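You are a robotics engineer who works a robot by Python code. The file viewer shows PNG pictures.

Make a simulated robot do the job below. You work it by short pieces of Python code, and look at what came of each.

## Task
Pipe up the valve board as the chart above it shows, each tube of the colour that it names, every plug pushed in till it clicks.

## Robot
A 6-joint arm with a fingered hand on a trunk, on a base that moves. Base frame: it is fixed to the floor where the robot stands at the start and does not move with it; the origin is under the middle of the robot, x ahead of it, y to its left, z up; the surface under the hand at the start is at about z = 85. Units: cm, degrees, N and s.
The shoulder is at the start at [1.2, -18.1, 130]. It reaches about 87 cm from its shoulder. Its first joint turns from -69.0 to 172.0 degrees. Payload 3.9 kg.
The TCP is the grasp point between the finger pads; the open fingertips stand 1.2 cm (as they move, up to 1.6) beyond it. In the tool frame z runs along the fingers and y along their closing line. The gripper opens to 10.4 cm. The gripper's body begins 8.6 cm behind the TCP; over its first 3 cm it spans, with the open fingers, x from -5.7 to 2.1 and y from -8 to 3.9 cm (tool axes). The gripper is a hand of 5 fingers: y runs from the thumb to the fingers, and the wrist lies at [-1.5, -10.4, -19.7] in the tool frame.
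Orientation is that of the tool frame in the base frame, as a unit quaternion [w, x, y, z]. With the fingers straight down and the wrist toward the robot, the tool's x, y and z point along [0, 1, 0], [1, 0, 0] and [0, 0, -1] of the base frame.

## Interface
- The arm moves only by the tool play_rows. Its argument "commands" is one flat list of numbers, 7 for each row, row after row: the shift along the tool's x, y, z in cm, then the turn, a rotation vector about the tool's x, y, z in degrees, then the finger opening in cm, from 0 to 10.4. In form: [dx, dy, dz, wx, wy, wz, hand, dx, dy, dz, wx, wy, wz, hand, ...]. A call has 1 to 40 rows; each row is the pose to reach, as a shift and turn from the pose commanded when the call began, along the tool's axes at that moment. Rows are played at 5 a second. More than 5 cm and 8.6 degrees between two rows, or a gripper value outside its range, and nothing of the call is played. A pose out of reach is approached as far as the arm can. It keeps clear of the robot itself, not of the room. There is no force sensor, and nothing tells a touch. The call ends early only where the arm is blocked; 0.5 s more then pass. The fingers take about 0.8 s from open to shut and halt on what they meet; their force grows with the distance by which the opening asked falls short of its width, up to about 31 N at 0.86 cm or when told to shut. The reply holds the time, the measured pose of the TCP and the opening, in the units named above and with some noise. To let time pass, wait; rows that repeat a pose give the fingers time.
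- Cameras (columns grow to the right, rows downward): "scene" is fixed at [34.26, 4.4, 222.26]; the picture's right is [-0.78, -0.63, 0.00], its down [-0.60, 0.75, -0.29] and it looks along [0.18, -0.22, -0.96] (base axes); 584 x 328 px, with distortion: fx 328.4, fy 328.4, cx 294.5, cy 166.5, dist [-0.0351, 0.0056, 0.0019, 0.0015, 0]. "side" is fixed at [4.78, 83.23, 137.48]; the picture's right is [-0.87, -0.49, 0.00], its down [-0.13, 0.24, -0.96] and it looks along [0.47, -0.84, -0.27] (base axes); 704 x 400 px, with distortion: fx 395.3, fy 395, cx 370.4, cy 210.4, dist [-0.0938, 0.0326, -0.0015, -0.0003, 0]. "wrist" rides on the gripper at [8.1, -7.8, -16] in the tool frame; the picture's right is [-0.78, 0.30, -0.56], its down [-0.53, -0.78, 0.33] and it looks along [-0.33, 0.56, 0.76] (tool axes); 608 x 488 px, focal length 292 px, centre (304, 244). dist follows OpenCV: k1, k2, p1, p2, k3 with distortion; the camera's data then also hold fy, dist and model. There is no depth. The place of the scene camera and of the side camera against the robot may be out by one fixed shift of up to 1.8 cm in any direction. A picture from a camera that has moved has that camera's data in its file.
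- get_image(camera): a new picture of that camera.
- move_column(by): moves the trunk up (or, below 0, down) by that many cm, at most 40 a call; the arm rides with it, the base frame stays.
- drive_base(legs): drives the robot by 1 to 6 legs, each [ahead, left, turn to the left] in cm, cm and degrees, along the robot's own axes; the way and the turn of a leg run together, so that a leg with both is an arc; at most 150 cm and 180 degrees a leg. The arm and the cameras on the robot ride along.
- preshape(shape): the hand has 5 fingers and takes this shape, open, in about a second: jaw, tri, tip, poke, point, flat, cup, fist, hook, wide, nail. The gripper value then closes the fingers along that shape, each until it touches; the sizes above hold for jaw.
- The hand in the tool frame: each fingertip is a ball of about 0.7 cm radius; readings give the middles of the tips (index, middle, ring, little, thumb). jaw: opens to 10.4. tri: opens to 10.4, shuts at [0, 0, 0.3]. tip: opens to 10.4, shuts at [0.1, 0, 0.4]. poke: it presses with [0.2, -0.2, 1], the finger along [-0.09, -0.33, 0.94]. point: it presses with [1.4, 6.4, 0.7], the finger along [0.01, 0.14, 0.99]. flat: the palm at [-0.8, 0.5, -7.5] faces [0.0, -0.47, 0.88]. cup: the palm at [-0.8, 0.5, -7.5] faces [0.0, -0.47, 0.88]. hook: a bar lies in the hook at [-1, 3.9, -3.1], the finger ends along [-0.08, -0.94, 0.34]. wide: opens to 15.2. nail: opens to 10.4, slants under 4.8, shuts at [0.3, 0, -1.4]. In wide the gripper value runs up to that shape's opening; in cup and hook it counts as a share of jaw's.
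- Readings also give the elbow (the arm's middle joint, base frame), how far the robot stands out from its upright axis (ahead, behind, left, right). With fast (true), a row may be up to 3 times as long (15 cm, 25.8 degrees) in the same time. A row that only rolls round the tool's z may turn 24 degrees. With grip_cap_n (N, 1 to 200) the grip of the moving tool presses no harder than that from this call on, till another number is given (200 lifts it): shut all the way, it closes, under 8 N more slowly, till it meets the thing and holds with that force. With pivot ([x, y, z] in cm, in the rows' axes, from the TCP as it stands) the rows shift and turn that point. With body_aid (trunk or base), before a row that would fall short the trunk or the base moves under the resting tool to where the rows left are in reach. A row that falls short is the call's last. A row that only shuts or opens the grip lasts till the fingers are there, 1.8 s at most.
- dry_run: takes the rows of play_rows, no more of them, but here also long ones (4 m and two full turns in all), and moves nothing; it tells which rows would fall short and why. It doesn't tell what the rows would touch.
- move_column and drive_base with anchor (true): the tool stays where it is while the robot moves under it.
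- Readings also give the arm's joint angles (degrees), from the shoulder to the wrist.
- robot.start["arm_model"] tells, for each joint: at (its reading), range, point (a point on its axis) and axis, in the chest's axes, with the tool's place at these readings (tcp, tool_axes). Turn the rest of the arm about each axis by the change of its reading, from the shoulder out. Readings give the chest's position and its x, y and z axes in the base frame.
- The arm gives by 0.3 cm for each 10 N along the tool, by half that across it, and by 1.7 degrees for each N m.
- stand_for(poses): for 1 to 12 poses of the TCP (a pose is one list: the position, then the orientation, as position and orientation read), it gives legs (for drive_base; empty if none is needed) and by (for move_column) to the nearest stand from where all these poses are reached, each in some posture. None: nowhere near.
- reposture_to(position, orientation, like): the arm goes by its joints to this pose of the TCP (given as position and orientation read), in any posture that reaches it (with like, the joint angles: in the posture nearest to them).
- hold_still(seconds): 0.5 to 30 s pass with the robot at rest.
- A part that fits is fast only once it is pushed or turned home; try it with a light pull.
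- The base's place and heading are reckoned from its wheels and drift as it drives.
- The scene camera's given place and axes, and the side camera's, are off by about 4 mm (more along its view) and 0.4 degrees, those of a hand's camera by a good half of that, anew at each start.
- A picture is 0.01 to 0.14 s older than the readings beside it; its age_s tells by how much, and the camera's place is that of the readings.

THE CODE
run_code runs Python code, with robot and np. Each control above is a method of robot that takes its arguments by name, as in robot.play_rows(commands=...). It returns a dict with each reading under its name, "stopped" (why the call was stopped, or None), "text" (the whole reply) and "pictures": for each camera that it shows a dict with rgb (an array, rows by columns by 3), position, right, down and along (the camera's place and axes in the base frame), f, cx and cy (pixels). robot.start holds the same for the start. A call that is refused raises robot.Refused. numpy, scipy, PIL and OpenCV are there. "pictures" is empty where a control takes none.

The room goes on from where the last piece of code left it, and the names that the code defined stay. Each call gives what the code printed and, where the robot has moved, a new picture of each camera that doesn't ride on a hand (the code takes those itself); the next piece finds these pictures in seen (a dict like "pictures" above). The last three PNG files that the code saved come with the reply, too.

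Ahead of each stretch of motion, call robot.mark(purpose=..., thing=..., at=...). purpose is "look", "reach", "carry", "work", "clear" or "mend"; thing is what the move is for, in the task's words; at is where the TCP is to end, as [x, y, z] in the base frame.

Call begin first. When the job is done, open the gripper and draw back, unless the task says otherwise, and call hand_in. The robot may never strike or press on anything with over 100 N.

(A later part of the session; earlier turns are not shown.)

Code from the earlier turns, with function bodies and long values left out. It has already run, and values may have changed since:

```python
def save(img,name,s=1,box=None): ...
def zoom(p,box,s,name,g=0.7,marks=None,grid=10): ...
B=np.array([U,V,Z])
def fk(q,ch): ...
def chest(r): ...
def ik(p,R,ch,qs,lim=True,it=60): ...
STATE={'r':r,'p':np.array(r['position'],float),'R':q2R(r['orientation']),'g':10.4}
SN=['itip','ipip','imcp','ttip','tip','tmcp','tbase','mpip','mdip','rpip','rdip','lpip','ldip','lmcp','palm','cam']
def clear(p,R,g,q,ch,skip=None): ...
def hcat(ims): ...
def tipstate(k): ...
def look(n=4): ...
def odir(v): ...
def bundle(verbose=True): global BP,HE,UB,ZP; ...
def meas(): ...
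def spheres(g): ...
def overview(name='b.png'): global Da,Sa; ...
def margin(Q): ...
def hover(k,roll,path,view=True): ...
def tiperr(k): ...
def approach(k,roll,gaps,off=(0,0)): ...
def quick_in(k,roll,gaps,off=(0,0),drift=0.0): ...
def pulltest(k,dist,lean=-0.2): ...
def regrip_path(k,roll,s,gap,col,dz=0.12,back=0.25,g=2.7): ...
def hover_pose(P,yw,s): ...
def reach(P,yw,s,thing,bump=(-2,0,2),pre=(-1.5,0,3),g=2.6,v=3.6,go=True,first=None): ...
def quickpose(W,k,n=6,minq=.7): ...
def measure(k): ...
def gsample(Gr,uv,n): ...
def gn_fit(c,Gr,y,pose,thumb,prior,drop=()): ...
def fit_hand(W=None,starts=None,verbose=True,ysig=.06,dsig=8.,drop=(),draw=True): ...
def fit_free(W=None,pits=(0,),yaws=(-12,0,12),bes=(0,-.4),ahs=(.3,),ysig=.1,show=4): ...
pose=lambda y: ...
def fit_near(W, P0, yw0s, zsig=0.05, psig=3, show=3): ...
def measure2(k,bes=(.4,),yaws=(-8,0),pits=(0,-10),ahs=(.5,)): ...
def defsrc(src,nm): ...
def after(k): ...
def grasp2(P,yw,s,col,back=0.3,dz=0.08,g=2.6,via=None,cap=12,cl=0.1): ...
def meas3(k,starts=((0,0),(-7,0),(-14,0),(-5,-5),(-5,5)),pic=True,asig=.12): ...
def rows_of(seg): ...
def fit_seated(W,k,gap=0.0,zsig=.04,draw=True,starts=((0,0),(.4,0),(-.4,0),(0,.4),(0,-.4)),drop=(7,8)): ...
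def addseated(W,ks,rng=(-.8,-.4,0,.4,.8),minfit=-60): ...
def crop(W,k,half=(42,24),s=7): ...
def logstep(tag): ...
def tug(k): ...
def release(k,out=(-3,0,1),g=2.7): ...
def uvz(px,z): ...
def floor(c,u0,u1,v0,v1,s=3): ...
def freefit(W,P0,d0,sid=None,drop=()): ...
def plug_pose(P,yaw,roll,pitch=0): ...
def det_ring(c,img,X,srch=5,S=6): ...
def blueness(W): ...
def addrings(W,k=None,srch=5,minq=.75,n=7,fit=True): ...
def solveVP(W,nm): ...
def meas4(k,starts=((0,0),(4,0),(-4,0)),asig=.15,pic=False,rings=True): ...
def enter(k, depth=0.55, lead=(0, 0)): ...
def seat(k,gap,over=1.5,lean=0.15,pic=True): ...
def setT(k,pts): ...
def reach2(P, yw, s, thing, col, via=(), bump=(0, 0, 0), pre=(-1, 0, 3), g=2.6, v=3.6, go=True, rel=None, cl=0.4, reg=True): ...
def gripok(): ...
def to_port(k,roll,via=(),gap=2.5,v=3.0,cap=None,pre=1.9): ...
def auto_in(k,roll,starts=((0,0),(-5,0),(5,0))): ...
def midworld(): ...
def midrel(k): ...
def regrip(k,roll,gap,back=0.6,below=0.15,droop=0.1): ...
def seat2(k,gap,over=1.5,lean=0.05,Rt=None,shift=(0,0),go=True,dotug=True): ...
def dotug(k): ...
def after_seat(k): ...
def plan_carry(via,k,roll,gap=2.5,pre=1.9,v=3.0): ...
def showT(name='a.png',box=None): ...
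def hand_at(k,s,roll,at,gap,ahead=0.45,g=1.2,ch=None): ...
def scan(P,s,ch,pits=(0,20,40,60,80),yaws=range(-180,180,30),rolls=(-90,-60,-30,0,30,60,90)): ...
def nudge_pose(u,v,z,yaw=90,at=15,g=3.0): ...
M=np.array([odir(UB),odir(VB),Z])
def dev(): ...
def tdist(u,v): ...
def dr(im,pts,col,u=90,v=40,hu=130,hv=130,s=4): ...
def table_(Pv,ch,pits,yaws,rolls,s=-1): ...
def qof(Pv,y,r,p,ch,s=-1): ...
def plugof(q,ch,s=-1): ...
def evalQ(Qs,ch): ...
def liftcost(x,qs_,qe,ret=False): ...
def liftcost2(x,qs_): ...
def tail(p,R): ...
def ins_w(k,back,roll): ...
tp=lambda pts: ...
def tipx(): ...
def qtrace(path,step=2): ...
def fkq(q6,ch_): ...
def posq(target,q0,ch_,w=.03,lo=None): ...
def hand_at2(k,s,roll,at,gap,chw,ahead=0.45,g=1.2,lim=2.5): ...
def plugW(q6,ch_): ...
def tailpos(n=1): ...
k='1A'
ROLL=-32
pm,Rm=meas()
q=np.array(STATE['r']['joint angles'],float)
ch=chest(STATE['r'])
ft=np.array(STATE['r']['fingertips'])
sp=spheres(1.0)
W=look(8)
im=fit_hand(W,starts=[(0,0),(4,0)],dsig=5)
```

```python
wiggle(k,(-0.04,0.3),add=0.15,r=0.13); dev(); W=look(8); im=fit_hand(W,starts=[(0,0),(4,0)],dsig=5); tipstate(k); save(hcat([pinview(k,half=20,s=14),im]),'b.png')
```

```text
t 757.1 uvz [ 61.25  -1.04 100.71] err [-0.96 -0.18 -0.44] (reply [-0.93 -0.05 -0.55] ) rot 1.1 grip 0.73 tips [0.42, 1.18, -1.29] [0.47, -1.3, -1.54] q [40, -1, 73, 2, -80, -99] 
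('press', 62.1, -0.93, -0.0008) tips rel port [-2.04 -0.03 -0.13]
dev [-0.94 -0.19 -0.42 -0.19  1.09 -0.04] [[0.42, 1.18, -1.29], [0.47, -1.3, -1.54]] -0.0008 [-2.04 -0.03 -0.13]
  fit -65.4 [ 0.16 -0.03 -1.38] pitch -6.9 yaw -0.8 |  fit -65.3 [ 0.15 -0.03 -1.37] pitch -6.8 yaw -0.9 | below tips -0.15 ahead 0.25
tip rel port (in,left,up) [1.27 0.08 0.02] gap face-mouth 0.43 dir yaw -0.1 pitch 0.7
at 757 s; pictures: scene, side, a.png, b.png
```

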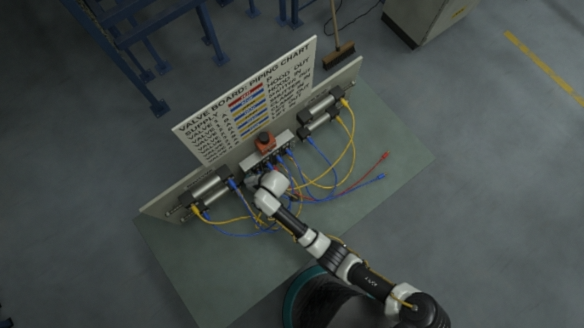

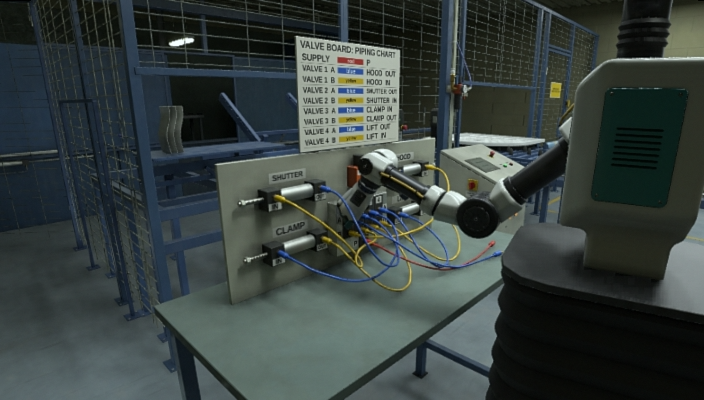

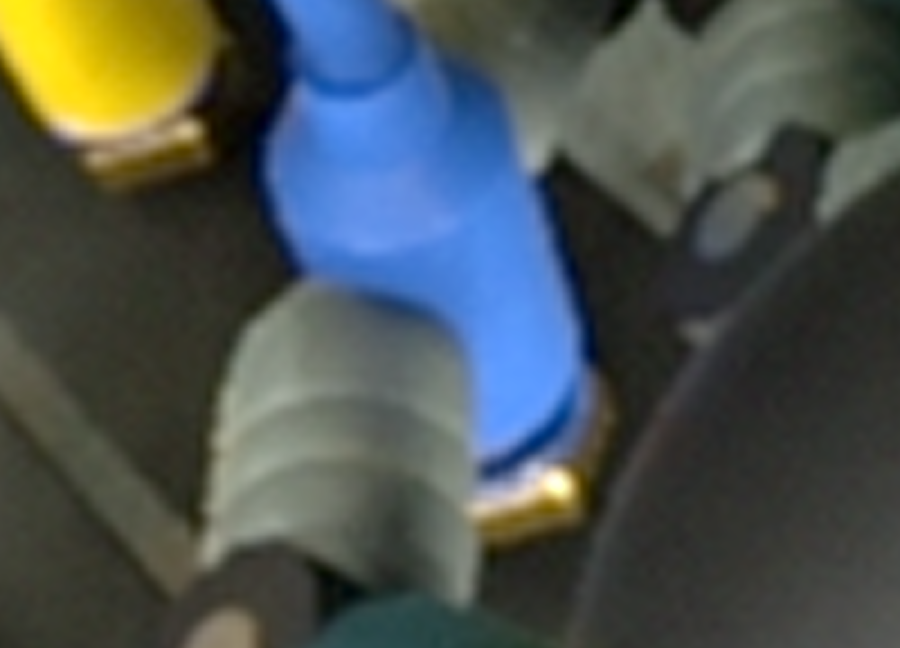

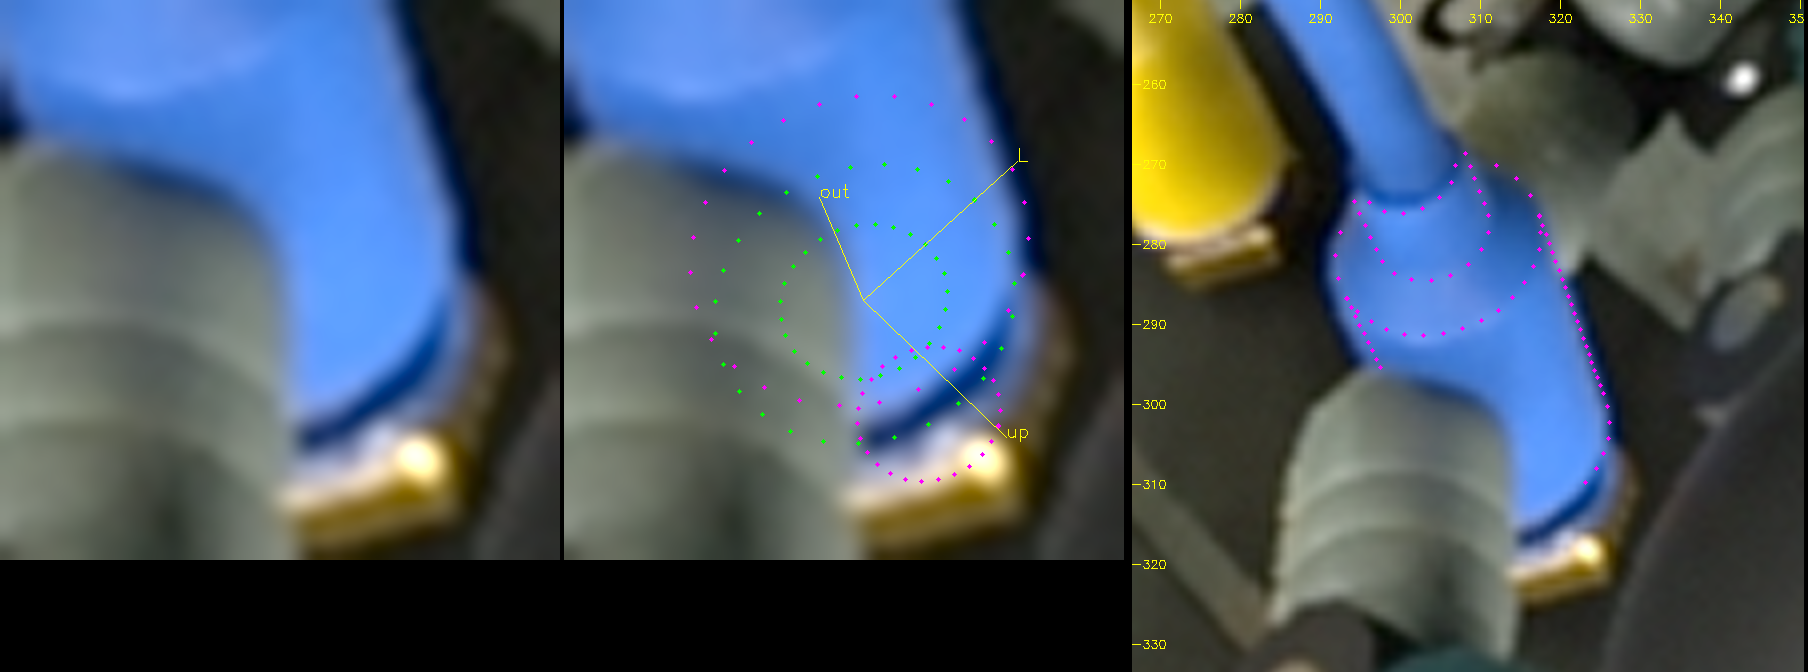

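```python
wiggle(k,(0.05,0.08),add=0.36,r=0.14); dev(); W=look(8); im=fit_hand(W,starts=[(0,0),(4,0)],dsig=5,asig=.2); tipstate(k); save(hcat([pinview(k,half=20,s=14),im]),'b.png')
```

```text
t 758.5 uvz [ 61.56  -0.84 100.54] err [-1.01  0.   -0.69] (reply [-1.25 -0.12 -0.59] ) rot 1.3 grip 0.75 tips [0.42, 1.18, -1.29] [0.58, -1.32, -1.62] q [41, 0, 72, 2, -80, -99] 
('press', 62.46, -1.12, -0.001) tips rel port [-1.81  0.18 -0.29]
dev [-1.   -0.01 -0.66 -0.09  1.31 -0.01] [[0.42, 1.18, -1.29], [0.58, -1.32, -1.62]] -0.001 [-1.81  0.18 -0.29]
  fit -65.4 [ 0.25 -0.05 -1.46] pitch -6.7 yaw -0.8 |  fit -65.3 [ 0.26 -0.05 -1.46] pitch -6.6 yaw -0.8 | below tips -0.16 ahead 0.19
tip rel port (in,left,up) [ 1.44  0.27 -0.15] gap face-mouth 0.26 dir yaw -0.2 pitch 0.3
at 759 s; pictures: scene, side, a.png, b.png
```

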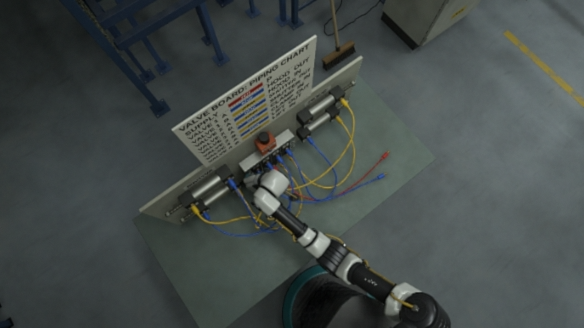

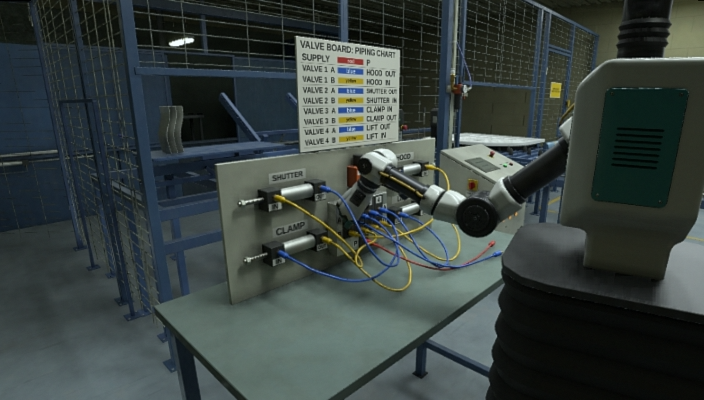

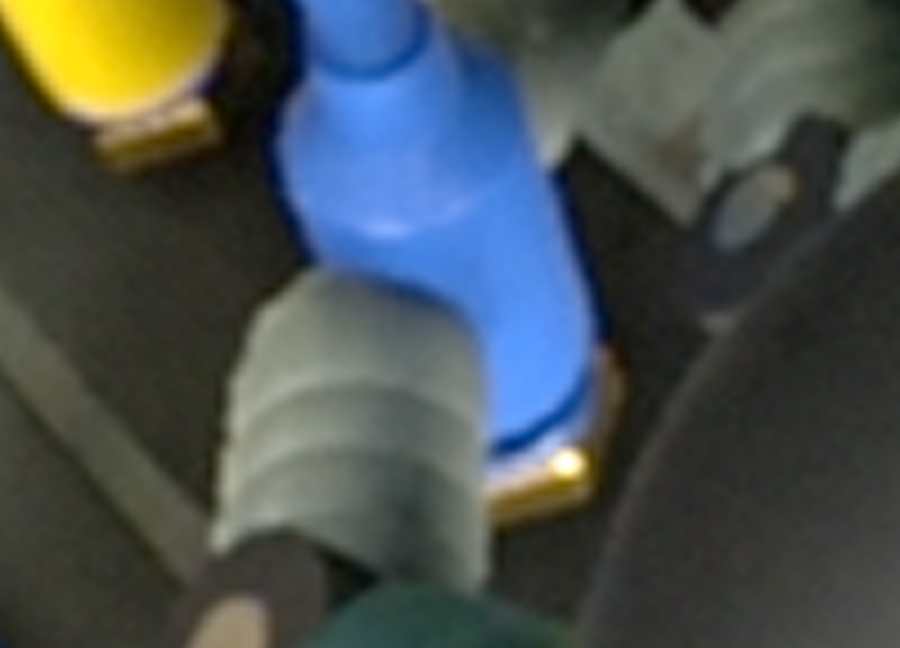

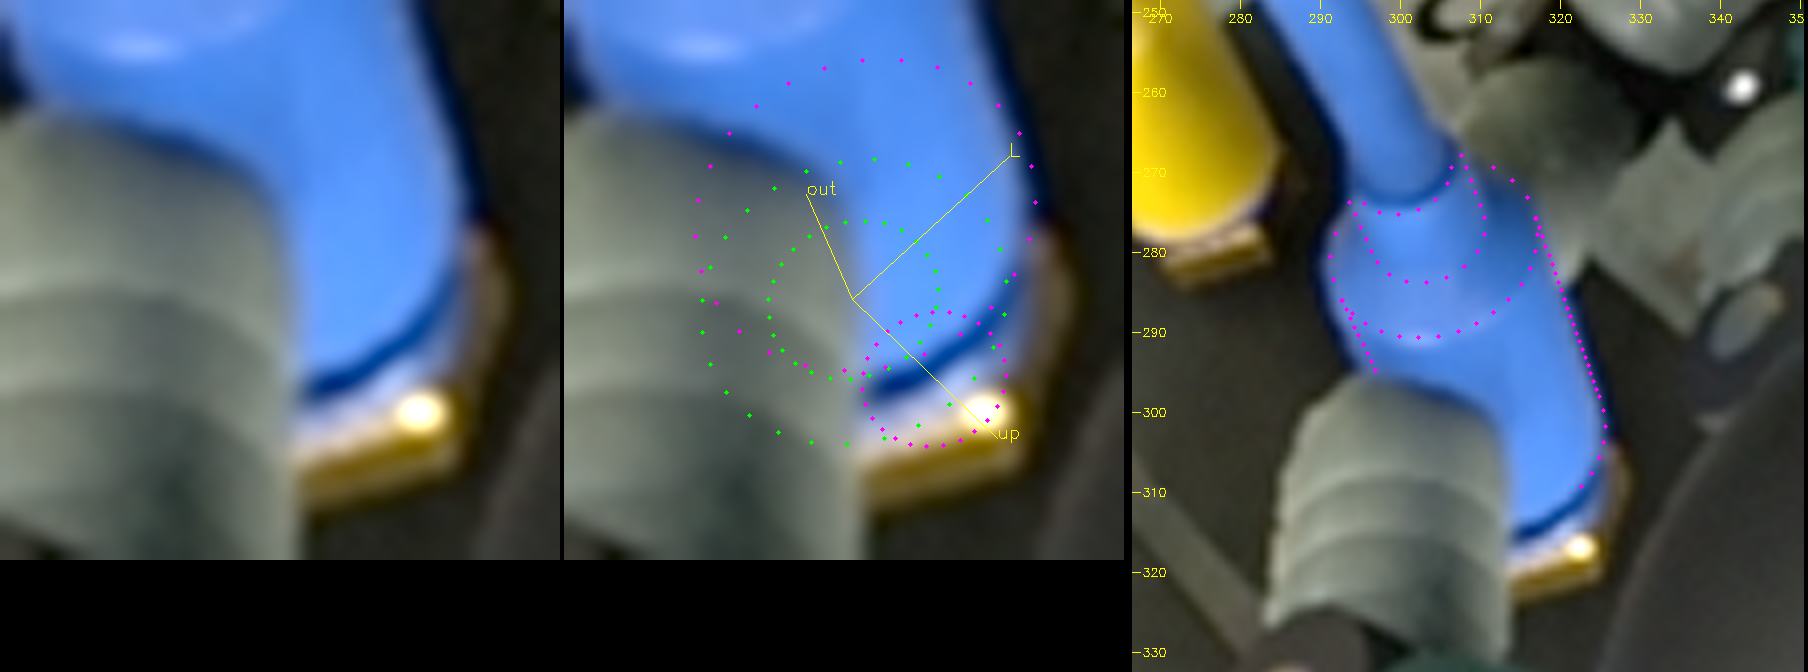

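```python
W=look(12); ims=addseated(W,['1A','2A','3A','1B','2B','3B'],rng=(-.4,-.2,0,.2),minfit=-999)
pm,Rm=meas(); q=np.array(STATE['r']['joint angles'],float); print(clear(pm,Rm,1.0,q,chest(STATE['r']),k)); ft=np.array(STATE['r']['fingertips']); print(ft.tolist())
save(zoom(W,(200,240,380,420),7,None,grid=20),'a.png'); save(hcat([sidezoom(k,(30,30),13,'side',24),sidezoom(k,(22,22),17,'scene',24)]),'b.png')
```

```text
1A fit -69 [-0.6   0.19  0.02] [-0.83  0.27]
2A fit -81 [-0.02  0.12  0.07] [1.14 0.61]
3A fit -74 [-0.04  0.2   0.07] [2.43 0.93]
1B fit -72 [0.07 0.05 0.02] [-0.63  0.89]
2B fit -59 [-0.15  0.15  0.01] [1.1  1.22]
3B fit -74 [0.   0.17 0.03] [-0.02 -0.78]
(0.3, 'ldip', 'valve')
[[0.42, 1.18, -1.29], [-0.81, -0.24, -5.9], [-2.48, -0.42, -6.64], [-3.7, -0.54, -7.04], [0.58, -1.32, -1.62]]
at 759 s; pictures: a.png, b.png
```

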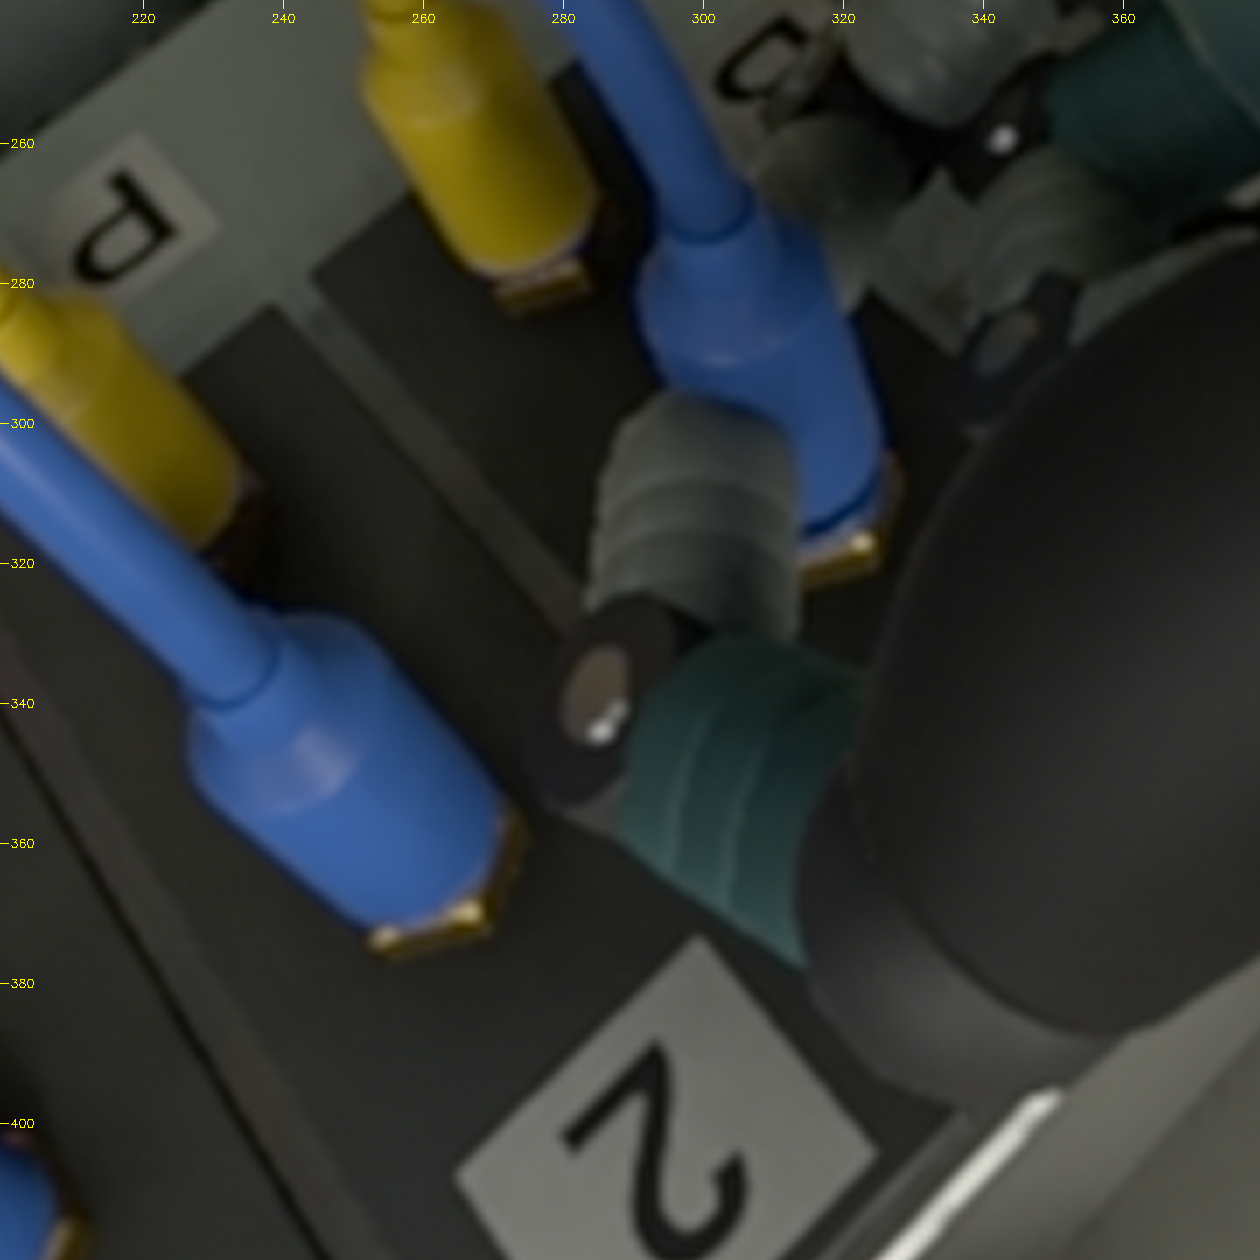

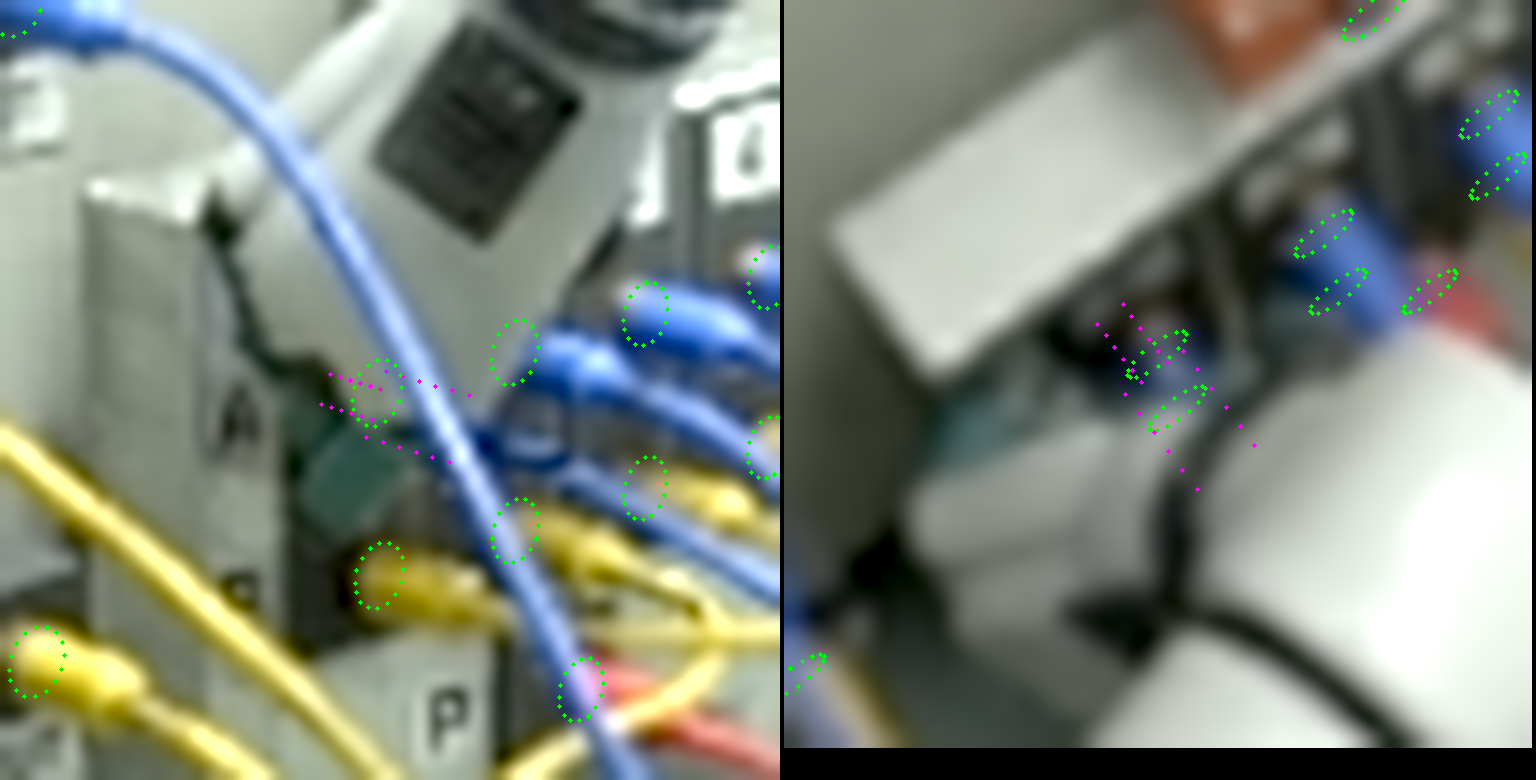

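```python
# compliance of the arm at this posture: where does a pure push along u move the fingertips?
ch=chest(STATE['r']); q=np.array(STATE['r']['joint angles'],float); p,R,pts,axs=fk(q,ch); G=p+R@np.array([.4,0,-1.4])
J=np.array([np.cross(a,G-pt) for a,pt in zip(axs,pts)]); print(len(axs)); print((J@M.T).round(1)); print((np.array(axs)@M.T).round(2))
qc=ik(STATE['p'],STATE['R'],ch,q)[0]; qm=ik(*meas(),ch,q)[0]; print((qm-qc).round(2))
```

```text
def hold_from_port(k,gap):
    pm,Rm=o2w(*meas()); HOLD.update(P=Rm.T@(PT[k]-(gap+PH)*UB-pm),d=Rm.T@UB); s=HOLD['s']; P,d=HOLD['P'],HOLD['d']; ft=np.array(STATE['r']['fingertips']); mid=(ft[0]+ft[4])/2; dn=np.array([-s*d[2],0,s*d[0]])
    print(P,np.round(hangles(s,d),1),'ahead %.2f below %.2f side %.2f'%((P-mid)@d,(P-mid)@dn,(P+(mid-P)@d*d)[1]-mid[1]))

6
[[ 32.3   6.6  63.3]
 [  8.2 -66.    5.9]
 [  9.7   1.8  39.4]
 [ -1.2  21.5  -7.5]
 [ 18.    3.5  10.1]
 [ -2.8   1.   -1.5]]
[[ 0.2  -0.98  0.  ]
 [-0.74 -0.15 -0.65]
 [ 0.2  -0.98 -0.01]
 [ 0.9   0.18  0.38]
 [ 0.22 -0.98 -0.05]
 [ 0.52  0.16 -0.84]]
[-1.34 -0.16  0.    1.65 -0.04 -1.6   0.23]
at 759 s; pictures: none, as the robot has not moved
```

```python
regrip2(k,ROLL,0.6,back=0.6,below=0.05,droop=0.03,left=0.0,at=46)
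W=look(10); dev(); addseated(W,['1A','2A','1B','3B'],rng=(-.3,0,.3),minfit=-999); hold_from_port(k,0.6)
im=fit_hand(W,starts=[(0,0),(-4,0),(4,0)],dsig=5,asig=.15); tipstate(k); save(hcat([zoom(W,(250,240,360,350),6,None,grid=20),im]),'a.png')
```

```text
rows 6 ikerr 0.01 margin 23 maxdq 4 clear (0.2, 'ldip', 'valve', 0) q [36, 0, 79, 4, -77, -102]
t 761.8 uvz [ 60.65  -1.06 100.91] err [-0.08 -0.11  0.1 ] (reply [ 0.   -0.03  0.02] ) rot 0.4 grip 1.02 tips [0.31, 1.18, -1.32] [0.32, -1.35, -1.51] q [35, 0, 80, 3, -78, -102] 
dev [-0.07 -0.1   0.1  -0.1   0.24 -0.24] [[0.31, 1.18, -1.32], [0.32, -1.35, -1.51]] 0.0024 [-2.62 -0.12  0.06]
1A fit -74 [-0.52 -0.13  0.02] [0.1  2.75]
2A fit -76 [ 0.04 -0.12  0.08] [1.38 0.29]
1B fit -71 [ 0.17 -0.15  0.03] [ 0.93 -0.28]
3B fit -77 [ 0.02 -0.11  0.04] [ 0.53 -0.4 ]
[-0.14  0.05 -0.96] [-1.3  0.1] ahead 0.65 below -0.01 side 0.13
  fit -75.1 [-0.15 -0.06 -0.88] pitch -2.8 yaw 2.7 |  fit -75.0 [-0.14 -0.05 -0.89] pitch -2.8 yaw 3.1 | below tips 0.06 ahead 0.70
tip rel port (in,left,up) [1.15 0.04 0.01] gap face-mouth 0.55 dir yaw 3.0 pitch -0.2
at 762 s; pictures: scene, side, a.png
```

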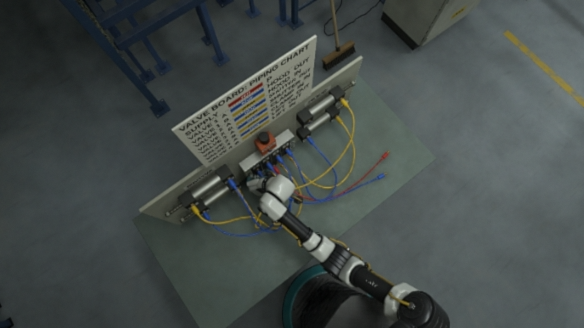

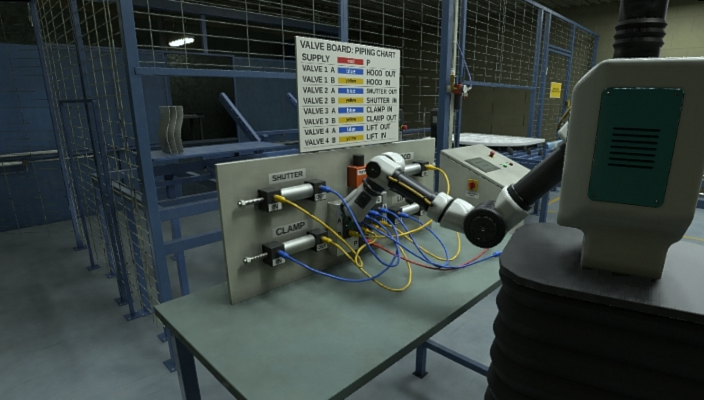

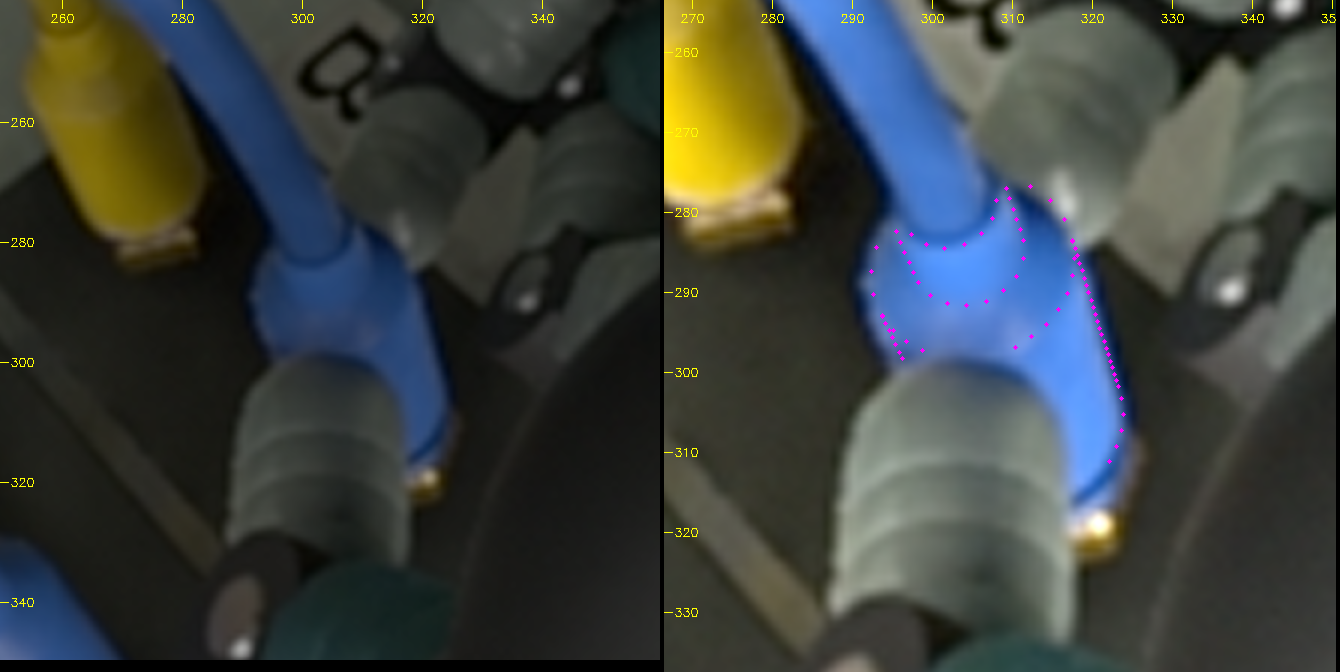

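```python
print(seat3(k,0.55,(0.06,0.13))); dev(); W=look(10); addseated(W,['1A','2A','1B','3B'],rng=(-.3,0,.3),minfit=-999); save(zoom(W,(220,240,360,380),7,None,grid=20),'b.png')
```

```text
rows 8 ikerr 0.00 margin 23 maxdq 1 clear (1.0, 'ldip', 'valve', 3) q [36, 0, 78, 4, -77, -102]
t 763.5 uvz [ 61.19  -0.85 100.78] err [-0.6   0.12 -0.17] (reply [-0.53  0.18  0.04] ) rot 0.6 grip 1.02 tips [0.37, 1.17, -1.35] [0.46, -1.45, -1.49] q [37, 0, 78, 3, -77, -102] 
('press', 61.7, -0.58, 0.0002) tips rel port [-2.16  0.05 -0.09]
True
dev [-0.6   0.12 -0.15 -0.02  0.54 -0.28] [[0.37, 1.17, -1.35], [0.46, -1.45, -1.49]] 0.0002 [-2.16  0.05 -0.09]
1A fit -78 [-0.41 -0.04  0.02] [0.42 1.42]
2A fit -81 [-0.32  0.02  0.08] [0.75 0.38]
1B fit -70 [-0.2  -0.07  0.02] [-1.91  0.64]
3B fit -78 [-0.18  0.1   0.03] [-0.13 -0.76]
at 764 s; pictures: scene, side, a.png, b.png
```

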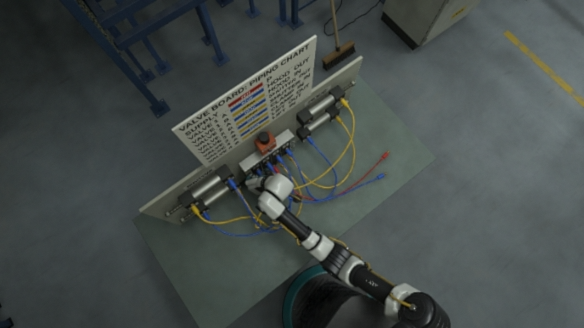

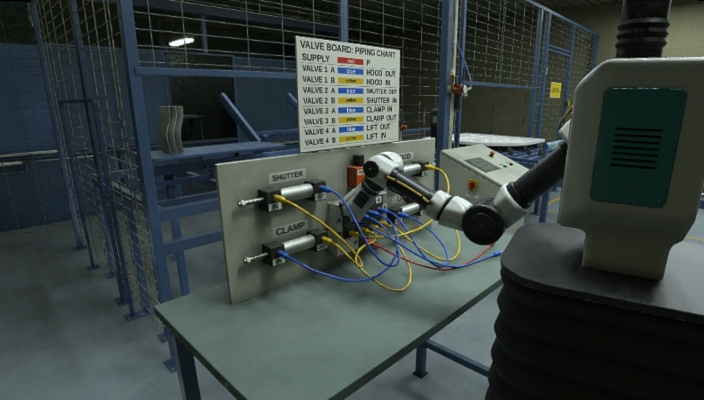

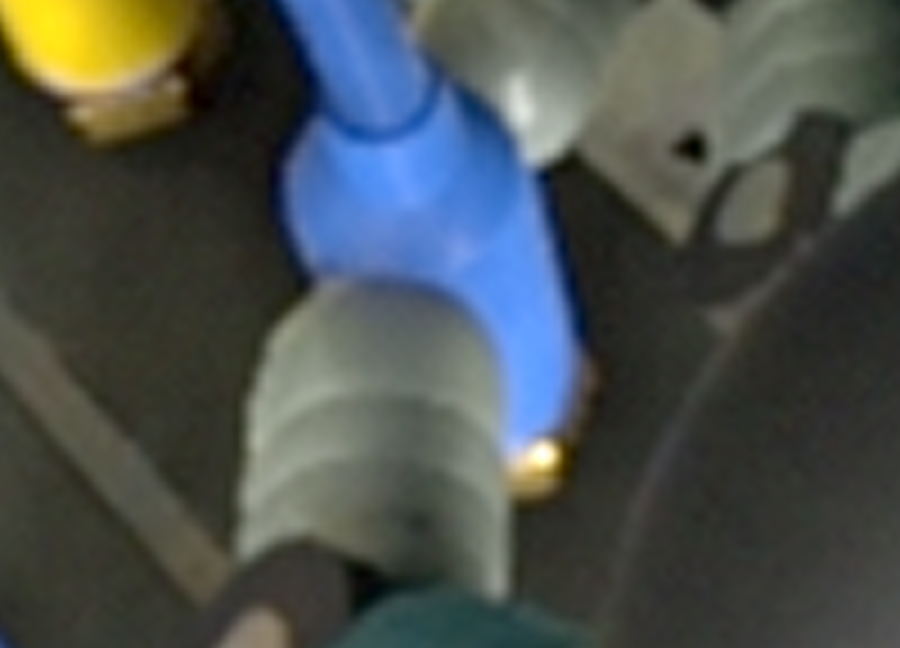

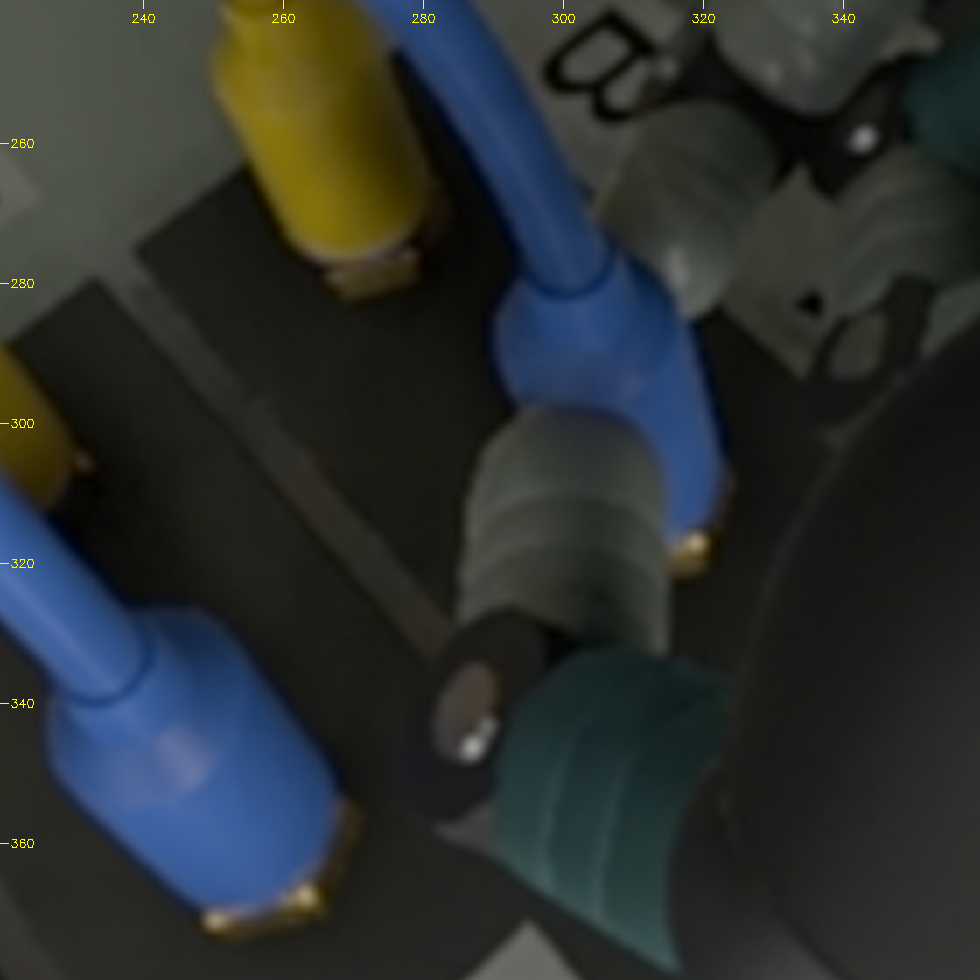

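```python
W0=W; wiggle(k,(0.0,0.03),add=0.26,r=0.08,seq=((0,0),(0,1),(0,0))); dev(); W=look(10); addseated(W,['1A','2A','1B','3B'],rng=(-.3,0,.3),minfit=-999); save(hcat([zoom(x,(270,260,340,335),11,None,grid=20) for x in (W0,W)]),'b.png')
```

```text
t 764.4 uvz [ 61.22  -1.   100.91] err [-0.84 -0.01 -0.06] (reply [-0.81  0.03 -0.11] ) rot 0.7 grip 1.06 tips [0.37, 1.17, -1.35] [0.47, -1.35, -1.43] q [37, 0, 77, 4, -77, -102] 
('press', 61.96, -0.82, -0.0005) tips rel port [-2.1  -0.07 -0.  ]
dev [-0.83 -0.02 -0.05 -0.1   0.68 -0.1 ] [[0.37, 1.17, -1.35], [0.47, -1.35, -1.43]] -0.0005 [-2.1  -0.07 -0.  ]
1A fit -75 [-0.19 -0.13  0.02] [0.51 2.18]
2A fit -79 [-0.13 -0.13  0.08] [1.23 0.61]
1B fit -69 [ 0.04 -0.19  0.04] [1.79 0.36]
3B fit -76 [-0.06 -0.1   0.04] [ 0.25 -0.82]
at 764 s; pictures: scene, side, a.png, b.png
```

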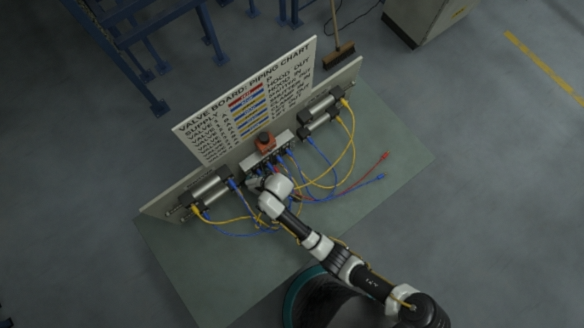

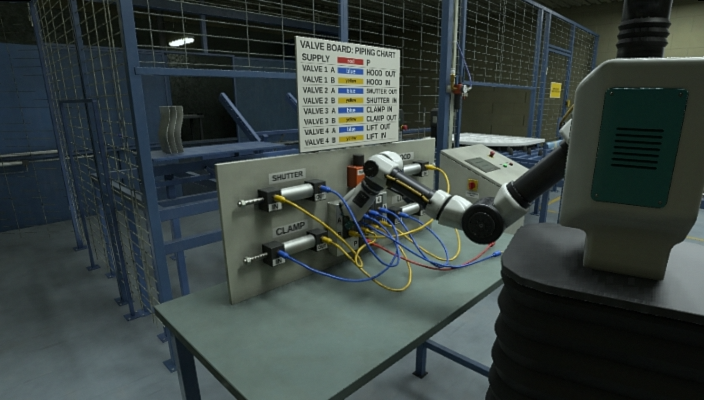

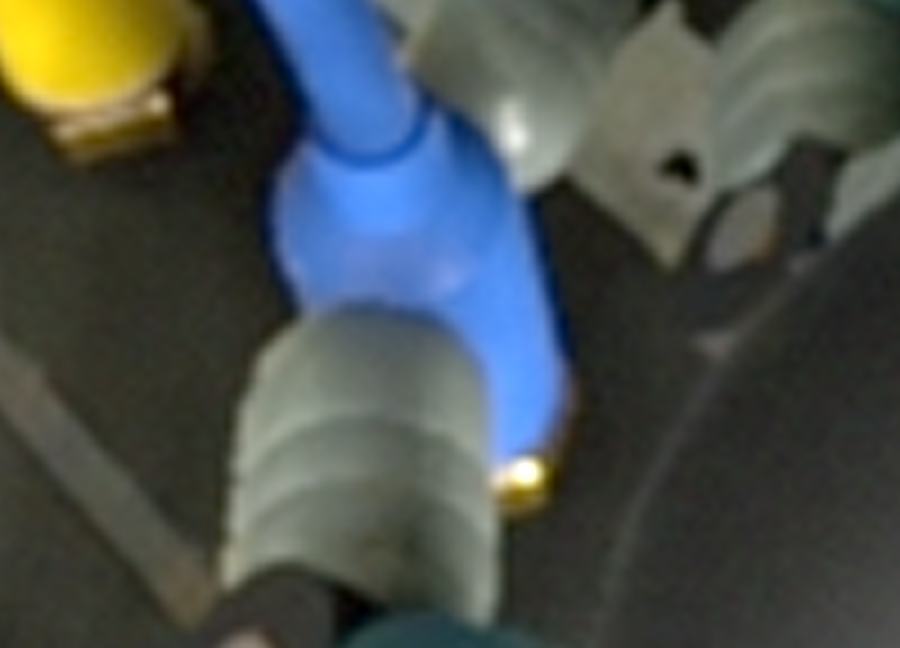

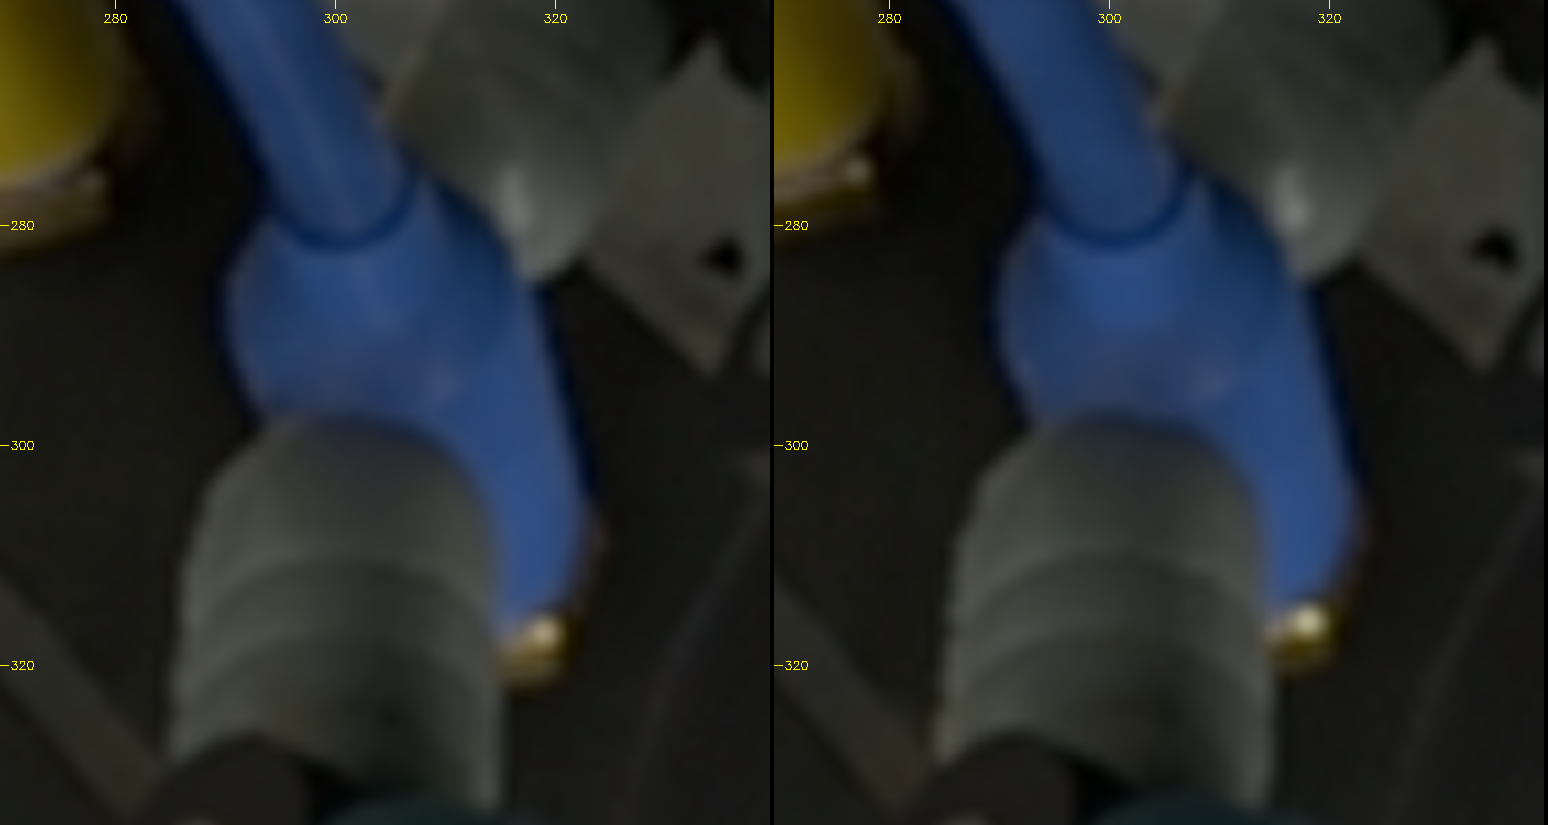

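```python
dotug2(k,(0,-0.08),0.34); dev(); W=look(10); addseated(W,['1A','2A','1B','3B'],rng=(-.3,0,.3),minfit=-999); save(zoom(W,(220,240,360,380),7,None,grid=20),'b.png'); overview('c.png')
```

```text
t 765.3 uvz [ 61.16  -1.07 101.02] err [ 0.26 -0.16  0.13] (reply [ 0.28 -0.1   0.1 ] ) rot 0.4 grip 0.94 tips [0.37, 1.18, -1.33] [0.38, -1.37, -1.47] q [36, 0, 80, 3, -78, -102] 
('tug', 60.8, 0.28, 0.003)
dev [ 0.27 -0.15  0.13 -0.04  0.29 -0.29] [[0.37, 1.18, -1.33], [0.38, -1.37, -1.47]] 0.003 [-2.14 -0.13  0.13]
1A fit -74 [ 0.07 -0.11  0.02] [0.92 2.8 ]
2A fit -75 [ 0.21 -0.14  0.08] [1.64 0.27]
1B fit -69 [ 0.26 -0.17  0.03] [ 1.15 -0.38]
3B fit -75 [ 0.14 -0.15  0.05] [ 0.71 -0.86]
at 765 s; pictures: scene, side, a.png, b.png, c.png
```

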